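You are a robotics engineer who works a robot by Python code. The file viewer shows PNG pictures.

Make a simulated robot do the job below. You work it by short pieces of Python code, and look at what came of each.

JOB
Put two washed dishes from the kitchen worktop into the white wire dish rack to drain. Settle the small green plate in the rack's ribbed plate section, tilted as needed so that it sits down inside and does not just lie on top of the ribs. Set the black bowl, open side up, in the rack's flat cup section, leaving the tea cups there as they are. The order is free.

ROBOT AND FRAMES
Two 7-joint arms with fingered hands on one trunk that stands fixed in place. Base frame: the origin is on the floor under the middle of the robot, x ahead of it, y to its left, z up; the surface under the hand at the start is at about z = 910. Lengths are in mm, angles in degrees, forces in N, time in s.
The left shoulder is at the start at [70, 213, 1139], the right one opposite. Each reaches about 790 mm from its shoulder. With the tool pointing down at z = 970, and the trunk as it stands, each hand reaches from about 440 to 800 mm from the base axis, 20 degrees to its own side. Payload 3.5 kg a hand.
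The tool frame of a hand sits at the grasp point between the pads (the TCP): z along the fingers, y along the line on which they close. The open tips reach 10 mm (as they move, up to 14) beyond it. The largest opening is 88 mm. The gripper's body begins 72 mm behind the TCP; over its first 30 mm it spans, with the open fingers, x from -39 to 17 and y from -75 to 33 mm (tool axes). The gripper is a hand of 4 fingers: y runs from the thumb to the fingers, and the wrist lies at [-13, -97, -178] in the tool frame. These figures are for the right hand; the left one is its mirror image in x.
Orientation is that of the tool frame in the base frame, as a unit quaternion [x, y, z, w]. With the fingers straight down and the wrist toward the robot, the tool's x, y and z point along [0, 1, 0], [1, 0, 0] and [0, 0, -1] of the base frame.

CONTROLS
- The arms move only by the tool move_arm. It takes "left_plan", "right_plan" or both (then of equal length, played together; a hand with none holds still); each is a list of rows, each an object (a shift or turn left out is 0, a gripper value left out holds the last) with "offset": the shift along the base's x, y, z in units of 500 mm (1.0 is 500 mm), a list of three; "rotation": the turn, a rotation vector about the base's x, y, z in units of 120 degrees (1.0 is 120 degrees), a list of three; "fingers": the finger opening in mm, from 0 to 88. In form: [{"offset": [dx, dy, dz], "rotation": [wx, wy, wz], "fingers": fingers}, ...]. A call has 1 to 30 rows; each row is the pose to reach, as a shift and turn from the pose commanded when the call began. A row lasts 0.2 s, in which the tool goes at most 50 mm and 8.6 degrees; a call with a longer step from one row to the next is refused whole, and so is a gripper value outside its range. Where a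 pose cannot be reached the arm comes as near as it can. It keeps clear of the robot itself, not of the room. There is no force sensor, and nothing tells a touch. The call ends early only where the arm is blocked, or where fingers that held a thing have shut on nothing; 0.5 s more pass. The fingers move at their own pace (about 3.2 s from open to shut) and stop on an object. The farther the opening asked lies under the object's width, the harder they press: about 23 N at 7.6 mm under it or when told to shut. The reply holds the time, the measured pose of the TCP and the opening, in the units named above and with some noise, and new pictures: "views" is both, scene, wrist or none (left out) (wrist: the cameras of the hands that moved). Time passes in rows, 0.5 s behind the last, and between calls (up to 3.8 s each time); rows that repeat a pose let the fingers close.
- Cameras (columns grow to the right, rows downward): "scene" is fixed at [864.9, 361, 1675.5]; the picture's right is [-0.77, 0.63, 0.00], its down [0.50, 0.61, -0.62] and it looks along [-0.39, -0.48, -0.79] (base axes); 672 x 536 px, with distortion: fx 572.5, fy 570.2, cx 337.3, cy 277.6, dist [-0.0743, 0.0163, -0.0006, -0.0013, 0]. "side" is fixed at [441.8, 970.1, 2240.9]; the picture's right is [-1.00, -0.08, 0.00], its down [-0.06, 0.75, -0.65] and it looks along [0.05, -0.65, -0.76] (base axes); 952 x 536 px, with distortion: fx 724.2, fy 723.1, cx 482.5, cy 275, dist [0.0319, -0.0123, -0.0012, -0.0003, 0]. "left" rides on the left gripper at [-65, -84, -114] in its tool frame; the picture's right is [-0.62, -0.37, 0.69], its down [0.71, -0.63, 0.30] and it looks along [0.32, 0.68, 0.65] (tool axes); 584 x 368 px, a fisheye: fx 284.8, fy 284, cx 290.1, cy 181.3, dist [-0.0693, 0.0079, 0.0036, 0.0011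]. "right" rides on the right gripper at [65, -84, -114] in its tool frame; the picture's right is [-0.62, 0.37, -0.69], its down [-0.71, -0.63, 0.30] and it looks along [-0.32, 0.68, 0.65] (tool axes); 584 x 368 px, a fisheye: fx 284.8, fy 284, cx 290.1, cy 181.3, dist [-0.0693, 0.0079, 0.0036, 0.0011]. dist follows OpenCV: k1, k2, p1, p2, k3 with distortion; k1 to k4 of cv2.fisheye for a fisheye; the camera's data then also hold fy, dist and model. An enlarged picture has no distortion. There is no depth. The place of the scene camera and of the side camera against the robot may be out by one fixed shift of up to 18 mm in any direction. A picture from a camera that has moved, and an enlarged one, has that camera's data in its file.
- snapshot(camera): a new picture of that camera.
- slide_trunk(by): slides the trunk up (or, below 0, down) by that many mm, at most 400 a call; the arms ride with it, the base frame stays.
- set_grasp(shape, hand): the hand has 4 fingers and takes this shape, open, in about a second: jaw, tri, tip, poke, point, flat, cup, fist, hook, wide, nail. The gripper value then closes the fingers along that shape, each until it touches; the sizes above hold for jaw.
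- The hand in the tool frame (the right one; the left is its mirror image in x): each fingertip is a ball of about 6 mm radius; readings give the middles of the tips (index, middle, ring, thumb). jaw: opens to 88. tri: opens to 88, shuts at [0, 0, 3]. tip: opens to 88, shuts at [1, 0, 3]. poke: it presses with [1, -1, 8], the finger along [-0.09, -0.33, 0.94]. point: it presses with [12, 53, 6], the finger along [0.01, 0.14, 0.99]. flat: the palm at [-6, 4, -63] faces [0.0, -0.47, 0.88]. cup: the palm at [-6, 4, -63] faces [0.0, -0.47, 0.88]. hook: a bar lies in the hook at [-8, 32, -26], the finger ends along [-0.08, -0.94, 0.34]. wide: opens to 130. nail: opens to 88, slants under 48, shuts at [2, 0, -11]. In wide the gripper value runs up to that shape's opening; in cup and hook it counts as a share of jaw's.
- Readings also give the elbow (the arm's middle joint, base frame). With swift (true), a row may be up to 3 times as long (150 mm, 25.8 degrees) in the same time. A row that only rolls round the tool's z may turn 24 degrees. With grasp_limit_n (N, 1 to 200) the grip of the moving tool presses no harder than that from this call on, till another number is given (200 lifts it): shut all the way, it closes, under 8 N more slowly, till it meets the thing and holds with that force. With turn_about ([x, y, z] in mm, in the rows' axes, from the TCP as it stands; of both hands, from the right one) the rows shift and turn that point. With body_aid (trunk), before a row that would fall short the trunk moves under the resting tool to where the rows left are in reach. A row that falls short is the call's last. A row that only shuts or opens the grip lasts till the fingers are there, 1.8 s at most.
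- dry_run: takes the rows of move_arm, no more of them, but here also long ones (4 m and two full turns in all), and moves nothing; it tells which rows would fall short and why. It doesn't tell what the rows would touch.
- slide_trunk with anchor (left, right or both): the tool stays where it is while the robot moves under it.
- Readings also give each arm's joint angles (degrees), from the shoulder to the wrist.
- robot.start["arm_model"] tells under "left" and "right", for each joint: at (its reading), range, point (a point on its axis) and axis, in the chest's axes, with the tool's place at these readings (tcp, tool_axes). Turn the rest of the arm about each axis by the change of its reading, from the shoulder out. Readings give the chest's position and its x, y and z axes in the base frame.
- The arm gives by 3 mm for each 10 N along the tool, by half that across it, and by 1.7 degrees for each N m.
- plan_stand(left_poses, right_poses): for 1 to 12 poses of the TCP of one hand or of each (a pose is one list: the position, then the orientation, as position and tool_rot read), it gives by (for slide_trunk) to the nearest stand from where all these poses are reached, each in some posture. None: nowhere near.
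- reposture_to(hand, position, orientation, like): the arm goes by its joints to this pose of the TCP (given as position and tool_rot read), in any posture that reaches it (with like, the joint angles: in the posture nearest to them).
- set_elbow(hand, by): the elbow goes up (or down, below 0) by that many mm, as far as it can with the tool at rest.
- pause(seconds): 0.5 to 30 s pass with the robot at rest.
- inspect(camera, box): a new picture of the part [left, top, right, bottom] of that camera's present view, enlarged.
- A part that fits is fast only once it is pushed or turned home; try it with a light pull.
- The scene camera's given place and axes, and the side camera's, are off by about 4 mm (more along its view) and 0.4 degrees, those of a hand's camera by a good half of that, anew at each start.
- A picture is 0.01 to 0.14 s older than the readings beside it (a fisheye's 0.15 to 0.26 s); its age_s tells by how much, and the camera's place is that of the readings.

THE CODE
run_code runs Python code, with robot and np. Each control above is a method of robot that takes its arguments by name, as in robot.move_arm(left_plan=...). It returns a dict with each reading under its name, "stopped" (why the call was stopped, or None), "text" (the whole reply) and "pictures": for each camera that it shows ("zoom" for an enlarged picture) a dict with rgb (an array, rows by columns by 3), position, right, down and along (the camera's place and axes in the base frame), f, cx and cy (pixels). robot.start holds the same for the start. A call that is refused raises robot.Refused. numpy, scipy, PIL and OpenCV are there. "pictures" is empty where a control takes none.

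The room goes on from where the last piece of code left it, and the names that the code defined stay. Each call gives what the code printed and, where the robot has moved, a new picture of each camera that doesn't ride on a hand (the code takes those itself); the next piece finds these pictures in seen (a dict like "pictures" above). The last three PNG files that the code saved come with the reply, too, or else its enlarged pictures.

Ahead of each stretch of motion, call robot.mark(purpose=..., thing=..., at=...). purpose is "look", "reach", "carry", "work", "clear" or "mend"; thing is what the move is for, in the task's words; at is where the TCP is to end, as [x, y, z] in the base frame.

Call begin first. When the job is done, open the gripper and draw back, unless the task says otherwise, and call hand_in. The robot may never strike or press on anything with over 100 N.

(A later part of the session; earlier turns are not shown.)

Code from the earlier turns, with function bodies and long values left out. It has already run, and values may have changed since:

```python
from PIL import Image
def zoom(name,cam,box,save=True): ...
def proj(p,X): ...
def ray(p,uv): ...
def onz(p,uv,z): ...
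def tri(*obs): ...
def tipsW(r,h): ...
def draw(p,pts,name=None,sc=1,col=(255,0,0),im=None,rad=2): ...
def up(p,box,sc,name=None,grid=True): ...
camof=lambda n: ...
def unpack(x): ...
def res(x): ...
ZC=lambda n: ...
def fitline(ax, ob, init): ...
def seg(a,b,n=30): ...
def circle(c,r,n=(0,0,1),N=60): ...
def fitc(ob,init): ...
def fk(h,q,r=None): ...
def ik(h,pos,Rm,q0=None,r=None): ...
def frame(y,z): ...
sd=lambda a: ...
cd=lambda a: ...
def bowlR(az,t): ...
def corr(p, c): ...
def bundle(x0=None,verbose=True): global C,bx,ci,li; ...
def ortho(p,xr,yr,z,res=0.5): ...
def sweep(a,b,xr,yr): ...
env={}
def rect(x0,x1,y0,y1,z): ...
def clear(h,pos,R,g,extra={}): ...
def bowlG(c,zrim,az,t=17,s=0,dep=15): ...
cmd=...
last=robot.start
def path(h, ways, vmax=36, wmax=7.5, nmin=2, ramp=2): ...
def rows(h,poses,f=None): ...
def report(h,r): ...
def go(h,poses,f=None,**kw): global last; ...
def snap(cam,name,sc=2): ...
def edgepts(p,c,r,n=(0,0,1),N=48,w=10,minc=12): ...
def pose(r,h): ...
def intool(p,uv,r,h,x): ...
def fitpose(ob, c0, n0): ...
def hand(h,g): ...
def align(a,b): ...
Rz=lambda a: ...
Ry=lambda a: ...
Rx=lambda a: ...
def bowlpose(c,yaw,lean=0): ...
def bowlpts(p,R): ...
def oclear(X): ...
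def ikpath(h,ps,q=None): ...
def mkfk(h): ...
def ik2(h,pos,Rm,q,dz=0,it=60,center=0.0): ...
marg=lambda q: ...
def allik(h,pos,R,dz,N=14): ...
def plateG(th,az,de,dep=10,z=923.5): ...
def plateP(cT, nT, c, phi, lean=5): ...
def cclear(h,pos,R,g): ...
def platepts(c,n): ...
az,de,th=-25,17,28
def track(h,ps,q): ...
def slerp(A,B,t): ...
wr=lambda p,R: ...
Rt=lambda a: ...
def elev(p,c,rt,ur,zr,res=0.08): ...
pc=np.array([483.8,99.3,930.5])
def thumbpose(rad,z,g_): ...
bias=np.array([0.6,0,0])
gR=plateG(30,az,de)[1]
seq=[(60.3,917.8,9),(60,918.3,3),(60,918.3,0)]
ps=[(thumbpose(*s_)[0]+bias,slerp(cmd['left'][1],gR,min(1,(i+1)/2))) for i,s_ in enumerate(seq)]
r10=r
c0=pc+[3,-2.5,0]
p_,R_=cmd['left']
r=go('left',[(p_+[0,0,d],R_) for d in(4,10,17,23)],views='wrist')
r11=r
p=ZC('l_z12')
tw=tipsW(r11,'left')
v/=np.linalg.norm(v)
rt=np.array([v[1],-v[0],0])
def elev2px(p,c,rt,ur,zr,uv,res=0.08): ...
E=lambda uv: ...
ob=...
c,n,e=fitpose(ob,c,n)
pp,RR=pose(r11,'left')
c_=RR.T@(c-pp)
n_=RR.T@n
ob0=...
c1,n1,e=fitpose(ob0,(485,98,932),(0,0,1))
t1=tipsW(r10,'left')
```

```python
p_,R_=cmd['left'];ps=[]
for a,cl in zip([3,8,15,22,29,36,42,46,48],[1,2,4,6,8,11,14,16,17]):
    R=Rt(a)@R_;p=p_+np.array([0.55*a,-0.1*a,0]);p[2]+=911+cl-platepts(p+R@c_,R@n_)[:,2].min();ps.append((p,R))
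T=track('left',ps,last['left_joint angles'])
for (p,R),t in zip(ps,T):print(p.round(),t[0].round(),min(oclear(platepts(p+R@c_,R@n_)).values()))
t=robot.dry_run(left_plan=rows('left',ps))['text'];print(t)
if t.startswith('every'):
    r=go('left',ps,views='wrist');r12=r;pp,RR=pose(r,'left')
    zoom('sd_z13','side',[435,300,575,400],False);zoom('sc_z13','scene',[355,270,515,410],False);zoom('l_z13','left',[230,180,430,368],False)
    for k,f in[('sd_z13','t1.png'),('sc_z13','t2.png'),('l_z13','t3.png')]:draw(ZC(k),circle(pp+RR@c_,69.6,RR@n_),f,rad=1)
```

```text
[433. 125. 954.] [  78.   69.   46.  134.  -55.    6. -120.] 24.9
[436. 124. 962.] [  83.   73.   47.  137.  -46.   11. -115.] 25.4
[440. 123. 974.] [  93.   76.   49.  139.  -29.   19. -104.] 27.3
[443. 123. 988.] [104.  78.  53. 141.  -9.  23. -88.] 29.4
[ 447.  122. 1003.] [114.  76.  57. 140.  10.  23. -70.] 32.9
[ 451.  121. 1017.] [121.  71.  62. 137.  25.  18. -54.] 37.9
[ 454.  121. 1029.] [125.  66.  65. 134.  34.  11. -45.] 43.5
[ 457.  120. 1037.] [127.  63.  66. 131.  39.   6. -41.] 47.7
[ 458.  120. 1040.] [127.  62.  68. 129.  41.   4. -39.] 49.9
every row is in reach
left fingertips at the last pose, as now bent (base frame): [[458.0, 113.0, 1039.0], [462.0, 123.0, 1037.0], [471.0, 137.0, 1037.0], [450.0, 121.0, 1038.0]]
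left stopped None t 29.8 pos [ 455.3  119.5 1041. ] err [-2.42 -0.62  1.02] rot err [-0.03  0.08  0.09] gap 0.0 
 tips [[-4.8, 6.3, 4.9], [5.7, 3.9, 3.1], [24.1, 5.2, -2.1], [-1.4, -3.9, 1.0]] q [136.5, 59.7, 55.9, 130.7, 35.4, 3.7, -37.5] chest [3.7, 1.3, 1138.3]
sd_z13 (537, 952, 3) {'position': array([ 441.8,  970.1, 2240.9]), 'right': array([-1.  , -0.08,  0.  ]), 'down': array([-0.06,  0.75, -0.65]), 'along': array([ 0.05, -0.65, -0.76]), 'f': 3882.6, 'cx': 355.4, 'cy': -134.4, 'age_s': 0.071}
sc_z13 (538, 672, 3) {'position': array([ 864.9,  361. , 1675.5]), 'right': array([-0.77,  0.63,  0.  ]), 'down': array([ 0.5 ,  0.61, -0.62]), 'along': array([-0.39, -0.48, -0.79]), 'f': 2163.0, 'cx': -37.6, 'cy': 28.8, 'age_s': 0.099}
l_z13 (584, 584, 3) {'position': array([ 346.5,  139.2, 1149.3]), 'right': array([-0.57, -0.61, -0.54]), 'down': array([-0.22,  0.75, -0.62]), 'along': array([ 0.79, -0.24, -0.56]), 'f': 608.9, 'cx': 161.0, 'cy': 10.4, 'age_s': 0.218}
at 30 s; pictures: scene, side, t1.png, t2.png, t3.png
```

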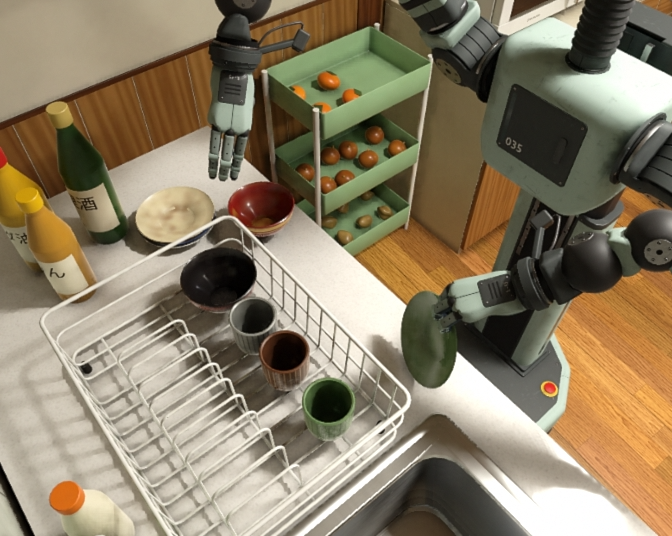

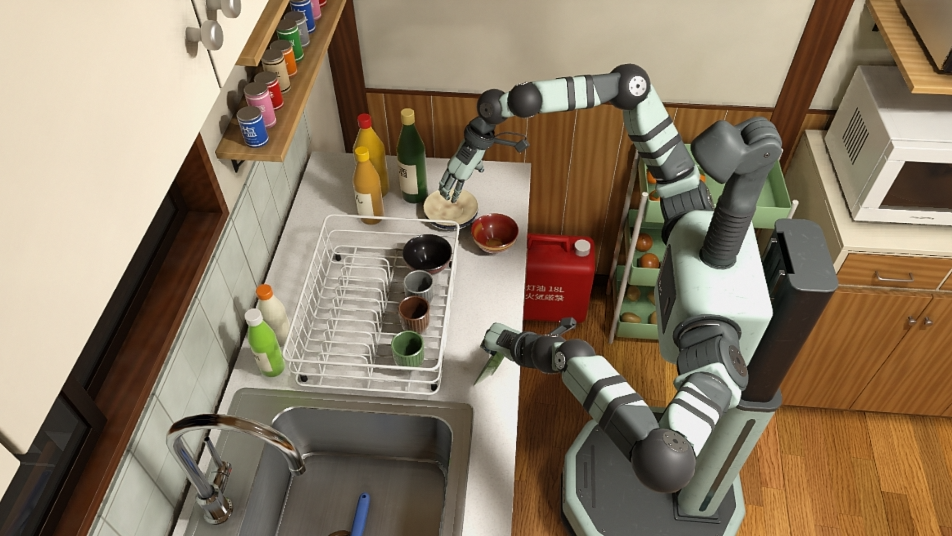

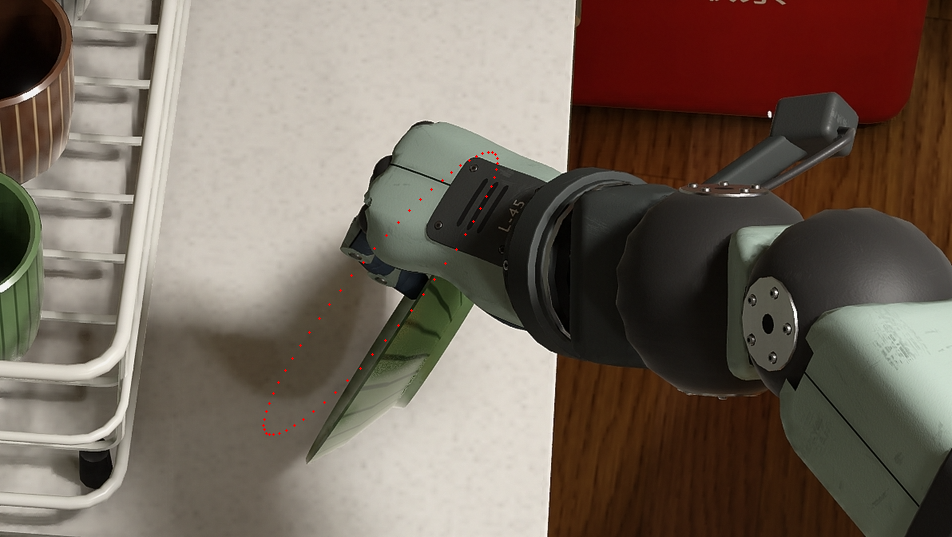

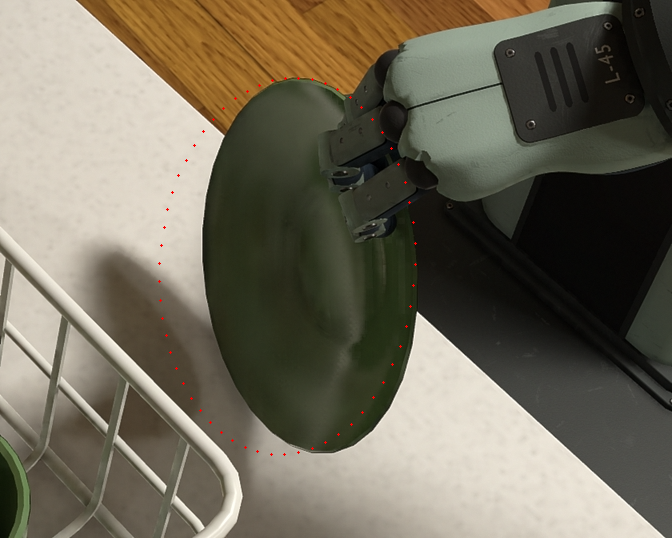

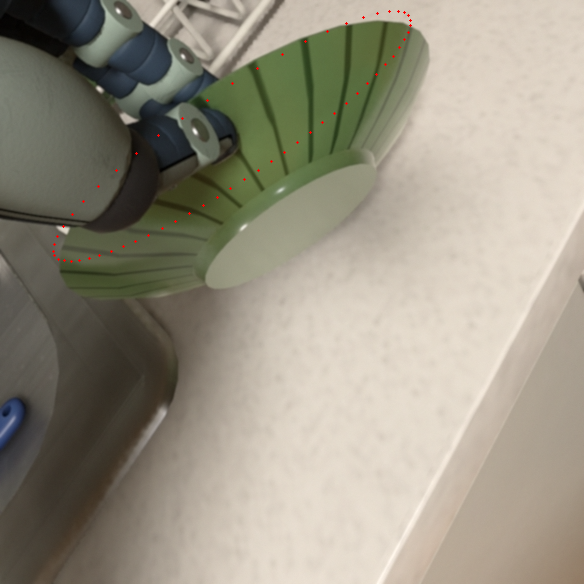

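```python
ob=[(ZC('sd_z13'),[(307,461),(330,413),(365,353),(400,302)],69.6,0),
(ZC('sc_z13'),[(203,250),(214,160),(250,100),(300,78),(340,95),(417,280),(405,380),(370,435),(322,453),(265,426),(220,350)],69.6,0),
(ZC('l_z13'),[(235,71),(300,40),(385,20),(420,32),(429,58),(62,250),(63,278),(100,298)],69.6,0),
(ZC('l_z13'),[(205,278),(235,232),(300,185),(355,164),(378,177),(350,217),(285,266),(225,289)],32,-20.7)]
tw=tipsW(r12,'left')
for o in(ob[:2],ob[2:],ob):
    c,n,e=fitpose(o,pp+RR@c_+[-10,3,-3],Rt(12)@RR@n_);print(c,np.degrees(np.arccos(n[2])),np.degrees(np.arctan2(n[1],n[0])),e,np.linalg.norm(np.cross(tw-c,n),axis=1),(tw-c)@n,'lowest',platepts(c,n)[:,2].min(),RR.T@(c-pp),RR.T@n)
c_=RR.T@(c-pp);n_=RR.T@n
```

```text
[477.53 112.84 985.08] 71.43967875745331 -22.386395986576215 0.3490435109210404 [57.12 55.28 58.34 60.41] [ 1.54 -0.56  1.47 -8.09] lowest 919.2053074104016 [20.62 10.9  55.87] [ 0.01  0.99 -0.12]
[477.43 112.69 983.03] 72.28300738332868 -22.11766696826534 0.3752127274537413 [59.03 57.22 60.23 62.21] [ 1.32 -0.71  1.42 -8.33] lowest 916.8412999417167 [21.03 10.45 57.84] [ 0.01  0.99 -0.11]
[477.03 112.62 983.94] 71.4220640552267 -22.131064982877547 0.4768382150421498 [58.01 56.25 59.37 61.34] [ 2.24  0.18  2.29 -7.37] lowest 918.0765974279877 [20.53 10.32 56.98] [ 0.01  0.99 -0.12]
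at 30 s; pictures: none, as the robot has not moved
```

```python
q=np.array(last['left_joint angles'])
for ys in(139,109,79):
    for phi in(30,36,42):
        o=[]
        for zc in(1100,1004):
            pp_=plateP(c_,n_,(777,ys-(zc-1004)*.08,zc),phi,4.5);qq,e,el=ik2('left',*pp_,[122,2,57,55,60,9,64],0,50,12);o.append((qq.round().astype(int).tolist(),round(e)))
        print(ys,phi,o,{k:v for k,v in clear('left',*pp_,14).items() if v[1]<40})
ys=109;phi=38
hv=plateP(c_,n_,(777,ys-7.5,1098),phi,4.5)
def hang(c,yaw,phi,lean):
    p,R=plateP(c_,n_,(0,0,0),phi,lean);return np.array(c)+Rz(yaw)@p,Rz(yaw)@R
ways=[hang((480,115,1140),-90,2,12),hang((640,110,1150),-25,16,6),hang((772,ys-10,1135),0,phi,4.5),hv]
ps=path('left',ways,vmax=24,wmax=6.5)
T=track('left',ps,q)
for (p,R),t in zip(ps,T):print(p.round(),t[0].round(),round(t[1],1),min(oclear(platepts(p+R@c_,R@n_)).values()),platepts(p+R@c_,R@n_)[:,2].min().round(),wr(p,R).round(),t[2].round())
print(len(ps),robot.dry_run(left_plan=rows('left',ps+[plateP(c_,n_,(777,ys,985),phi,4.5)]))['text'])
print(last['right_position'],last['right_elbow'])
```

```text
139 30 [([114, -23, 1, 24, 57, -38, 70], 15), ([110, -19, 22, 34, 63, -11, 69], 0)] {'racktop': ('ring', 18), 'ribs': ('ring', 23)}
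139 36 [([120, -18, 27, 36, 66, -10, 67], 0), ([110, -10, 44, 43, 69, 15, 68], 0)] {'racktop': ('ring', 13), 'ribs': ('ring', 19)}
139 42 [([121, -11, 42, 47, 70, 11, 71], 0), ([110, -7, 47, 52, 70, 26, 76], 0)] {'racktop': ('ring', 8), 'ribs': ('ring', 16)}
109 30 [([115, -23, -6, 26, 53, -43, 77], 53), ([105, -23, 15, 24, 64, -19, 69], 19)] {'ribs': ('ring', 23)}
109 36 [([115, -23, 21, 25, 67, -16, 65], 15), ([106, -16, 49, 31, 72, 17, 62], 0)] {'racktop': ('mid', 39), 'ribs': ('ring', 19)}
109 42 [([117, -17, 45, 36, 73, 12, 65], 0), ([106, -11, 54, 43, 73, 30, 69], 0)] {'racktop': ('wrist', 27), 'ribs': ('ring', 16), 'cups': ('ring', 32)}
79 30 [([101, -23, -41, 2, 27, -72, 103], 46), ([102, -23, 19, 16, 72, -18, 63], 65)] {'ribs': ('ring', 23)}
79 36 [([111, -23, 25, 16, 75, -15, 59], 61), ([91, -7, 110, 34, 58, 75, 19], 0)] {'ribs': ('ring', 19), 'cups': ('ring', 38)}
79 42 [([102, -10, 106, 29, 67, 70, 27], 0), ([100, -13, 73, 32, 72, 46, 55], 0)] {'racktop': ('wrist', 27), 'ribs': ('ring', 16), 'cups': ('ring', 29)}
[ 458.  120. 1048.] [136.  59.  59. 129.  38.   3. -36.] 0.0 69.1 925.0 [ 367.  232. 1191.] [ 201.  455. 1249.]
[ 459.  120. 1063.] [136.  59.  62. 129.  41.   2. -32.] 0.0 69.0 940.0 [ 365.  229. 1207.] [ 201.  452. 1254.]
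[ 461.  119. 1086.] [138.  57.  65. 128.  46.  -0. -26.] 0.0 69.2 962.0 [ 364.  224. 1230.] [ 201.  447. 1264.]
[ 465.  119. 1109.] [140.  55.  69. 126.  50.  -2. -20.] 0.0 69.5 985.0 [ 363.  219. 1253.] [ 202.  440. 1276.]
[ 471.  118. 1132.] [141.  53.  71. 123.  55.  -3. -14.] 0.0 66.1 1007.0 [ 363.  212. 1276.] [ 204.  431. 1288.]
[ 479.  118. 1154.] [143.  49.  73. 120.  58.  -4.  -8.] 0.0 58.8 1028.0 [ 364.  204. 1298.] [ 205.  419. 1303.]
[ 489.  117. 1172.] [145.  46.  73. 117.  62.  -5.  -2.] 0.0 50.8 1046.0 [ 367.  194. 1315.] [ 207.  405. 1318.]
[ 500.  116. 1186.] [147.  42.  72. 113.  64.  -5.   4.] 0.0 45.9 1060.0 [ 372.  184. 1328.] [ 209.  390. 1332.]
[ 513.  115. 1195.] [148.  38.  70. 110.  65.  -4.  10.] 0.0 42.9 1069.0 [ 379.  172. 1336.] [ 211.  373. 1344.]
[ 527.  114. 1201.] [149.  34.  67. 107.  66.  -4.  16.] 0.0 41.4 1075.0 [ 387.  161. 1341.] [ 213.  355. 1356.]
[ 542.  114. 1204.] [150.  29.  64. 104.  66.  -4.  22.] 0.0 40.8 1077.0 [ 397.  148. 1342.] [ 216.  335. 1365.]
[ 557.  113. 1204.] [150.  25.  61. 100.  66.  -4.  28.] 0.0 41.8 1078.0 [ 408.  136. 1341.] [ 220.  313. 1373.]
[ 573.  112. 1205.] [150.  20.  58.  96.  66.  -4.  33.] 0.0 45.2 1078.0 [ 421.  122. 1339.] [ 225.  290. 1379.]
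[ 590.  110. 1205.] [150.  15.  54.  92.  65.  -5.  39.] 0.0 50.5 1078.0 [ 436.  109. 1337.] [ 231.  265. 1382.]
[ 608.  109. 1204.] [149.   9.  51.  86.  65.  -7.  45.] 0.0 57.6 1078.0 [ 452.   95. 1333.] [ 238.  239. 1381.]
[ 627.  107. 1203.] [147.   4.  47.  81.  65.  -8.  50.] 0.0 66.7 1077.0 [ 469.   81. 1327.] [ 247.  212. 1376.]
[ 647.  104. 1200.] [145.  -2.  44.  74.  65.  -9.  55.] 0.0 68.7 1076.0 [ 487.   67. 1319.] [ 258.  185. 1366.]
[ 669.  102. 1197.] [141.  -7.  40.  67.  65. -10.  60.] 0.0 67.5 1074.0 [ 506.   53. 1307.] [ 271.  159. 1350.]
[ 691.   98. 1191.] [136. -12.  37.  58.  66.  -9.  64.] 0.0 61.2 1070.0 [ 525.   39. 1291.] [ 285.  136. 1328.]
[ 712.   96. 1182.] [130. -17.  33.  48.  67. -10.  67.] 0.0 53.5 1063.0 [ 544.   26. 1272.] [ 300.  113. 1297.]
[ 730.   94. 1167.] [122. -22.  27.  36.  67. -12.  68.] 0.0 40.3 1049.0 [ 562.   16. 1250.] [ 313.   93. 1259.]
[ 737.   94. 1153.] [117. -23.  25.  30.  68. -12.  68.] 0.3 27.5 1036.0 [ 569.   14. 1234.] [ 320.   87. 1238.]
[ 738.   94. 1145.] [117. -23.  25.  30.  67. -11.  68.] 0.2 20.2 1029.0 [ 570.   14. 1226.] [ 321.   87. 1234.]
23 every row is in reach
left fingertips at the last pose, as now bent (base frame): [[743.0, 107.0, 1035.0], [736.0, 106.0, 1027.0], [724.0, 109.0, 1014.0], [737.0, 98.0, 1033.0]]
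[557.8, -221.6, 1160.3] [230.5, -310.9, 1369.9]
at 30 s; pictures: scene, side
```

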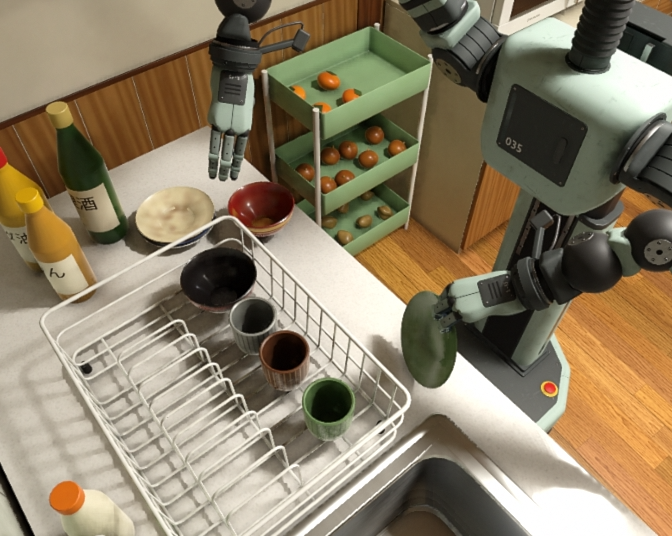

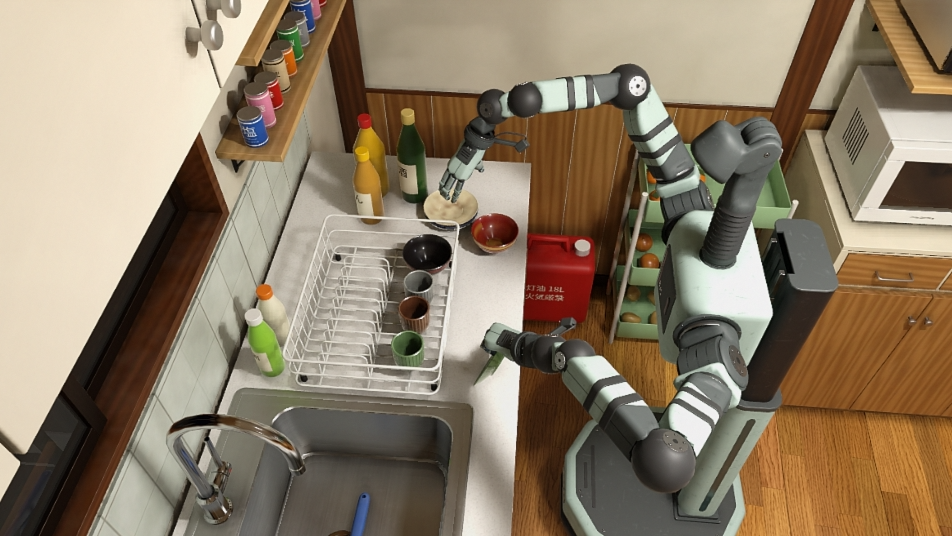

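```python
phi=41
hv=plateP(c_,n_,(774,ys-7,1100),phi,4.5)
ways=[hang((480,115,1135),-90,2,12),hang((640,112,1142),-25,16,6),hang((768,ys-7,1132),0,phi-2,4.5),hv]
ps=path('left',ways,vmax=24,wmax=6.5)
t=robot.dry_run(left_plan=rows('left',ps+[plateP(c_,n_,(777,ys,985),phi,4.5)]))['text'];print(len(ps),t)
print([min(oclear(platepts(p+R@c_,R@n_)).values()) for p,R in ps])
if t.startswith('every'):
    r=go('left',ps,views='wrist');r13=r;pp,RR=pose(r,'left')
    zoom('sd_z14','side',[270,250,440,395],False);zoom('sc_z14','scene',[95,330,345,535],False);zoom('l_z14','left',[210,170,430,368],False)
    for k,f in[('sd_z14','t1.png'),('sc_z14','t2.png'),('l_z14','t3.png')]:draw(ZC(k),np.vstack([circle(pp+RR@c_,69.6,RR@n_),env['ribs'][0][600::3]]),f,rad=1,sc=2)
```

```text
23 every row is in reach
left fingertips at the last pose, as now bent (base frame): [[740.0, 107.0, 1034.0], [734.0, 106.0, 1024.0], [722.0, 109.0, 1012.0], [734.0, 98.0, 1031.0]]
[69.1, 69.1, 69.3, 69.8, 66.2, 58.3, 49.2, 42.8, 38.3, 35.6, 34.3, 35.0, 38.3, 43.6, 50.7, 59.8, 62.4, 61.4, 57.6, 51.0, 40.2, 28.7, 21.9]
left stopped None t 35.3 pos [ 730.7   94.7 1147.8] err [-2.27 -0.37  2.59] rot err [0.44 0.28 0.25] gap 0.0 
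 tips [[-5.0, 5.3, 4.3], [11.0, 3.9, 3.0], [23.0, 6.8, 0.4], [0.9, -5.3, 2.1]] q [121.1, -17.9, 36.4, 42.2, 70.8, 2.8, 71.9] chest [4.0, -0.5, 1138.4]
sd_z14 (537, 952, 3) {'position': array([ 441.8,  970.1, 2240.9]), 'right': array([-1.  , -0.08,  0.  ]), 'down': array([-0.06,  0.75, -0.65]), 'along': array([ 0.05, -0.65, -0.76]), 'f': 2677.9, 'cx': 946.1, 'cy': 92.5, 'age_s': 0.093}
sc_z14 (538, 672, 3) {'position': array([ 864.9,  361. , 1675.5]), 'right': array([-0.77,  0.63,  0.  ]), 'down': array([ 0.5 ,  0.61, -0.62]), 'along': array([-0.39, -0.48, -0.79]), 'f': 1444.4, 'cx': 639.5, 'cy': -133.0, 'age_s': 0.122}
l_z14 (584, 584, 3) {'position': array([ 654.7,   16. , 1257.9]), 'right': array([ 0.86, -0.47,  0.19]), 'down': array([-0.15, -0.59, -0.79]), 'along': array([ 0.49,  0.65, -0.58]), 'f': 553.9, 'cx': 199.1, 'cy': 46.7, 'age_s': 0.207}
at 35 s; pictures: scene, side, t1.png, t2.png, t3.png
```

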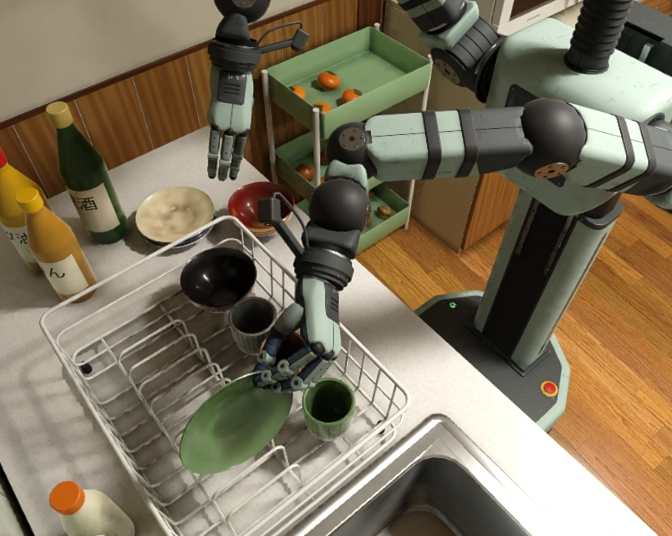

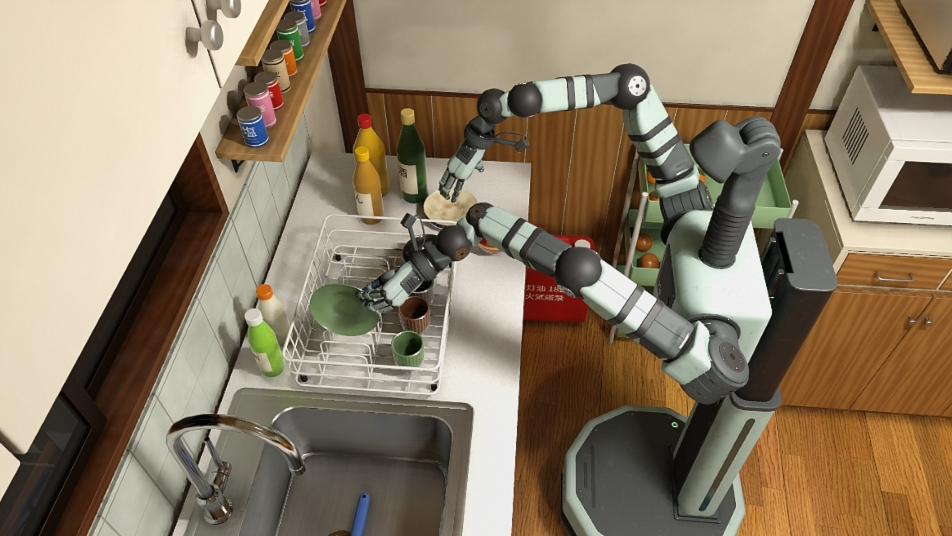

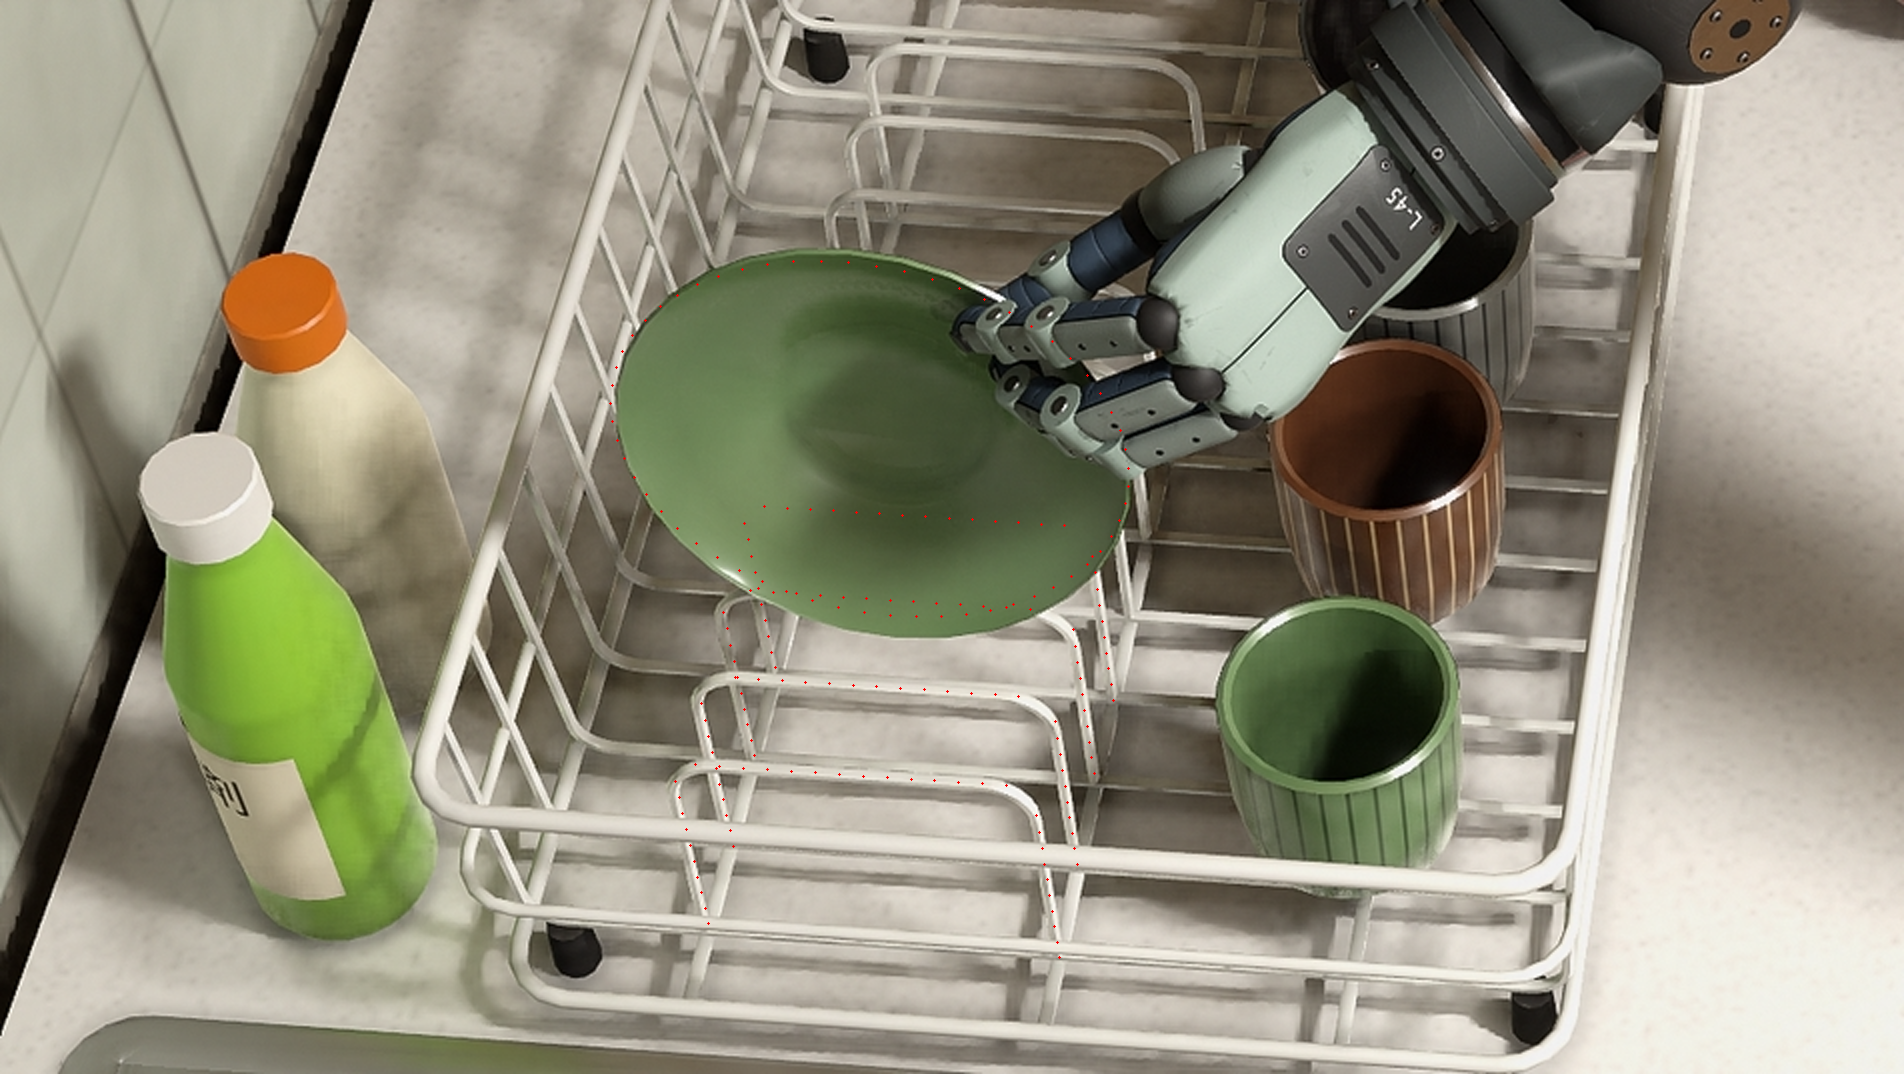

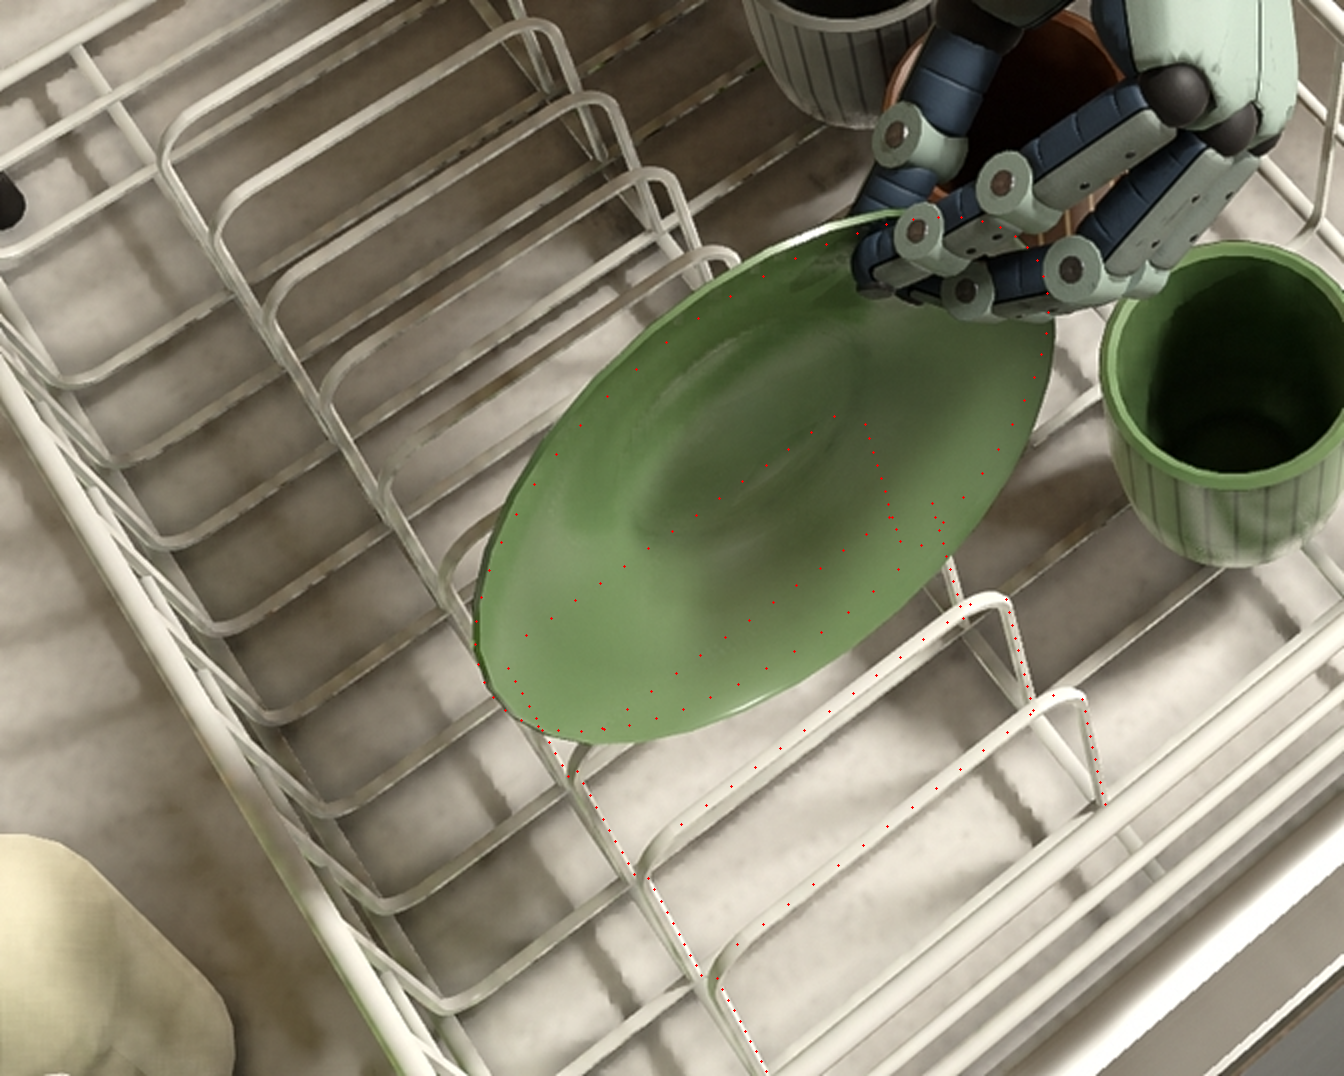

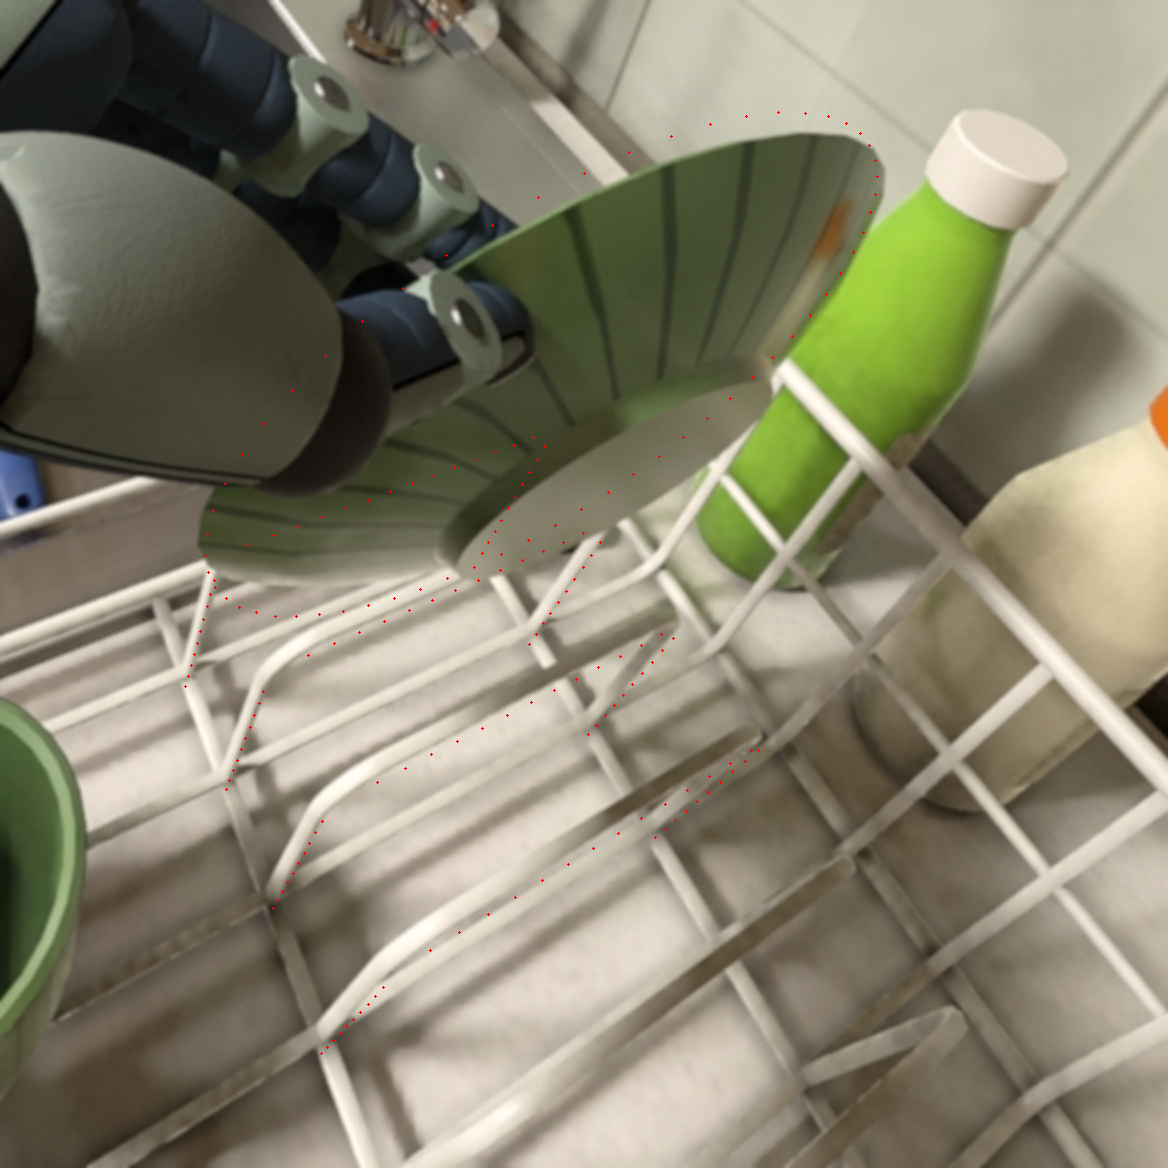

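```python
H=lambda uv:(np.array(uv,float)+.5)/2-.5
pl_=ZC('l_z14')
print(onz(pl_,H([(370,610),(420,589),(400,753),(620,633),(450,915),(700,765),(600,1030),(800,893)]),1008)[:,1])
print(onz(pl_,H([(187,673),(229,775),(270,898),(323,1037),(535,627),(590,720),(657,826)]),931))
ob=[(ZC('sd_z14'),H([(615,410),(650,318),(740,259),(830,248),(930,264),(1000,296),(1128,510),(1095,575),(1010,625),(915,638),(790,612),(680,535),(630,470)]),69.6,0),
(ZC('sc_z14'),H([(473,620),(505,505),(580,392),(700,288),(800,235),(880,211),(1055,350),(1020,465),(930,575),(800,683),(700,728),(600,743),(520,724)]),69.6,0),
(pl_,H([(470,258),(600,189),(720,147),(820,133),(868,148),(885,185),(210,500),(200,550),(250,580)]),69.6,0),
(pl_,H([(460,565),(510,505),(620,432),(720,390),(772,388),(700,468),(600,533),(500,573)]),32,-20.7)]
tw=tipsW(r13,'left');F=[]
for o in(ob[:2],ob[2:],ob):
    c,n,e=fitpose(o,pp+RR@c_+[-2,2,-2],Rx(5)@RR@n_);F.append((c,n));print(c,'lean',np.degrees(np.arcsin(n[2])),'yaw',np.degrees(np.arctan2(n[1],n[0])),e,np.linalg.norm(np.cross(tw-c,n),axis=1),(tw-c)@n,RR.T@(c-pp),RR.T@n)
print(onz(ZC('sd_z14'),H([(800,681),(950,691),(780,768),(930,778)]),1008)[:,1],onz(ZC('sc_z14'),H([(750,764),(900,654),(800,892),(950,775)]),1008)[:,1])
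```

```text
[118.72 118.58  88.07  89.49  58.17  57.66  30.37  29.13]
[[732.75 154.32 931.  ]
 [733.65 124.46 931.  ]
 [732.41  93.94 931.  ]
 [732.6   63.43 931.  ]
 [837.02 124.61 931.  ]
 [836.44  94.32 931.  ]
 [837.03  63.24 931.  ]]
[ 770.75  102.38 1100.69] lean 10.46070058564062 yaw 89.37378653634951 0.42095815617565785 [59.54 55.68 56.66 60.99] [ 5.52  3.04  5.32 -5.05] [22.42 10.4  57.2 ] [-0.08  0.98 -0.16]
[ 772.19  105.26 1101.58] lean 10.015689090264877 yaw 89.87318768097268 0.3834137929581082 [60.06 56.53 57.74 61.63] [ 2.43  0.13  2.55 -8.07] [21.19 13.45 57.78] [-0.07  0.98 -0.16]
[ 770.49  104.04 1103.36] lean 10.30030771167803 yaw 89.40053055492433 0.6494853910886127 [57.48 53.99 55.36 59.03] [ 3.29  0.85  3.16 -7.27] [20.36 12.11 55.54] [-0.08  0.98 -0.16]
[114.88 114.94 144.34 144.35] [113.65 114.41 144.52 144.71]
at 35 s; pictures: none, as the robot has not moved
```

```python
c=np.array([770.5,102.1,1100.9]);n=F[2][1]
pcmd,Rcmd=cmd['left'];cC=Rcmd.T@(c-pcmd);nC=Rcmd.T@n
cH,nH=RR.T@(F[1][0]-pp),RR.T@F[1][1]
uT=np.array([0,0,3.])-cC;uT-=nC*(uT@nC);u=Rcmd@uT/np.linalg.norm(uT);phi=np.degrees(np.arcsin(-u[0]));print(phi)
seq=[(771,102.3,1096,9.7),(772.5,102.3,1086,8),(774,102.6,1073,6.3),(775.5,104,1059,5.3),(777,105.8,1045,5),(778,107.2,1032,5),(778,108.2,1020,5),(778,109,1011,5),(778,109.5,1005,5),(778,109.8,1001.5,5)]
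ps=[plateP(cC,nC,s_[:3],phi,s_[3]) for s_ in seq]
for p,R in ps:print(p,oclear(platepts(p+R@cC,R@nC))['ribs'],{k:v for k,v in clear('left',p,R,2).items() if v[1]<40})
t=robot.dry_run(left_plan=rows('left',ps))['text'];print(t)
if t.startswith('every'):
    r=go('left',ps,views='wrist');r14=r;pp,RR=pose(r,'left');pcmd,Rcmd=cmd['left']
    zoom('sd_z15','side',[280,280,440,400],False);zoom('sc_z15','scene',[125,345,355,535],False);zoom('l_z15','left',[210,170,430,368],False)
    for k,f in[('sd_z15','t1.png'),('sc_z15','t2.png')]:draw(ZC(k),circle(pcmd+Rcmd@cC,69.6,Rcmd@nC),f,rad=1,sc=2)
    draw(ZC('l_z15'),np.vstack([circle(pp+RR@cH,69.6,RR@nH),circle(pp+RR@(cH-20.7*nH),32,RR@nH)]),'t3.png',rad=1,sc=2)
```

```text
38.768299521065146
[ 733.47   95.36 1140.32] 17.6 {}
[ 734.97   96.67 1130.5 ] 7.7 {}
[ 736.47   98.3  1117.65] 2.2 {}
[ 737.97  100.48 1103.72] 3.3 {}
[ 739.47  102.51 1089.74] 2.5 {}
[ 740.47  103.91 1076.74] 1.6 {}
[ 740.47  104.91 1064.74] 1.5 {'ribs': ('ring', 29)}
[ 740.47  105.71 1055.74] 1.6 {'racktop': ('mid', 39), 'ribs': ('ring', 20), 'cups': ('ring', 38)}
[ 740.47  106.21 1049.74] 1.5 {'racktop': ('mid', 36), 'ribs': ('ring', 14), 'cups': ('ring', 33)}
[ 740.47  106.51 1046.24] 1.4 {'racktop': ('wrist', 33), 'ribs': ('ring', 11), 'cups': ('ring', 30)}
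every row is in reach
left fingertips at the last pose, as now bent (base frame): [[744.0, 111.0, 1049.0], [736.0, 110.0, 1036.0], [728.0, 112.0, 1026.0], [739.0, 101.0, 1046.0]]
left stopped None t 37.8 pos [ 738.2  107.7 1047. ] err [-2.27  1.19  0.76] rot err [ 0.55 -0.01  0.06] gap 0.0 
 tips [[-5.0, 5.3, 4.3], [11.0, 3.9, 3.0], [23.0, 6.8, 0.4], [0.9, -5.3, 2.1]] q [112.7, -13.8, 37.1, 49.4, 66.8, 11.8, 83.6] chest [3.8, -0.7, 1138.4]
sd_z15 (537, 952, 3) {'position': array([ 441.8,  970.1, 2240.9]), 'right': array([-1.  , -0.08,  0.  ]), 'down': array([-0.06,  0.75, -0.65]), 'along': array([ 0.05, -0.65, -0.76]), 'f': 3234.2, 'cx': 1021.5, 'cy': -22.3, 'age_s': 0.085}
sc_z15 (538, 672, 3) {'position': array([ 864.9,  361. , 1675.5]), 'right': array([-0.77,  0.63,  0.  ]), 'down': array([ 0.5 ,  0.61, -0.62]), 'along': array([-0.39, -0.48, -0.79]), 'f': 1560.6, 'cx': 607.3, 'cy': -184.8, 'age_s': 0.114}
l_z15 (584, 584, 3) {'position': array([ 662.1,   37. , 1163.2]), 'right': array([ 0.86, -0.44,  0.24]), 'down': array([-0.14, -0.66, -0.74]), 'along': array([ 0.48,  0.6 , -0.63]), 'f': 553.9, 'cx': 199.1, 'cy': 46.7, 'age_s': 0.199}
at 38 s; pictures: scene, side, t1.png, t2.png, t3.png
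```

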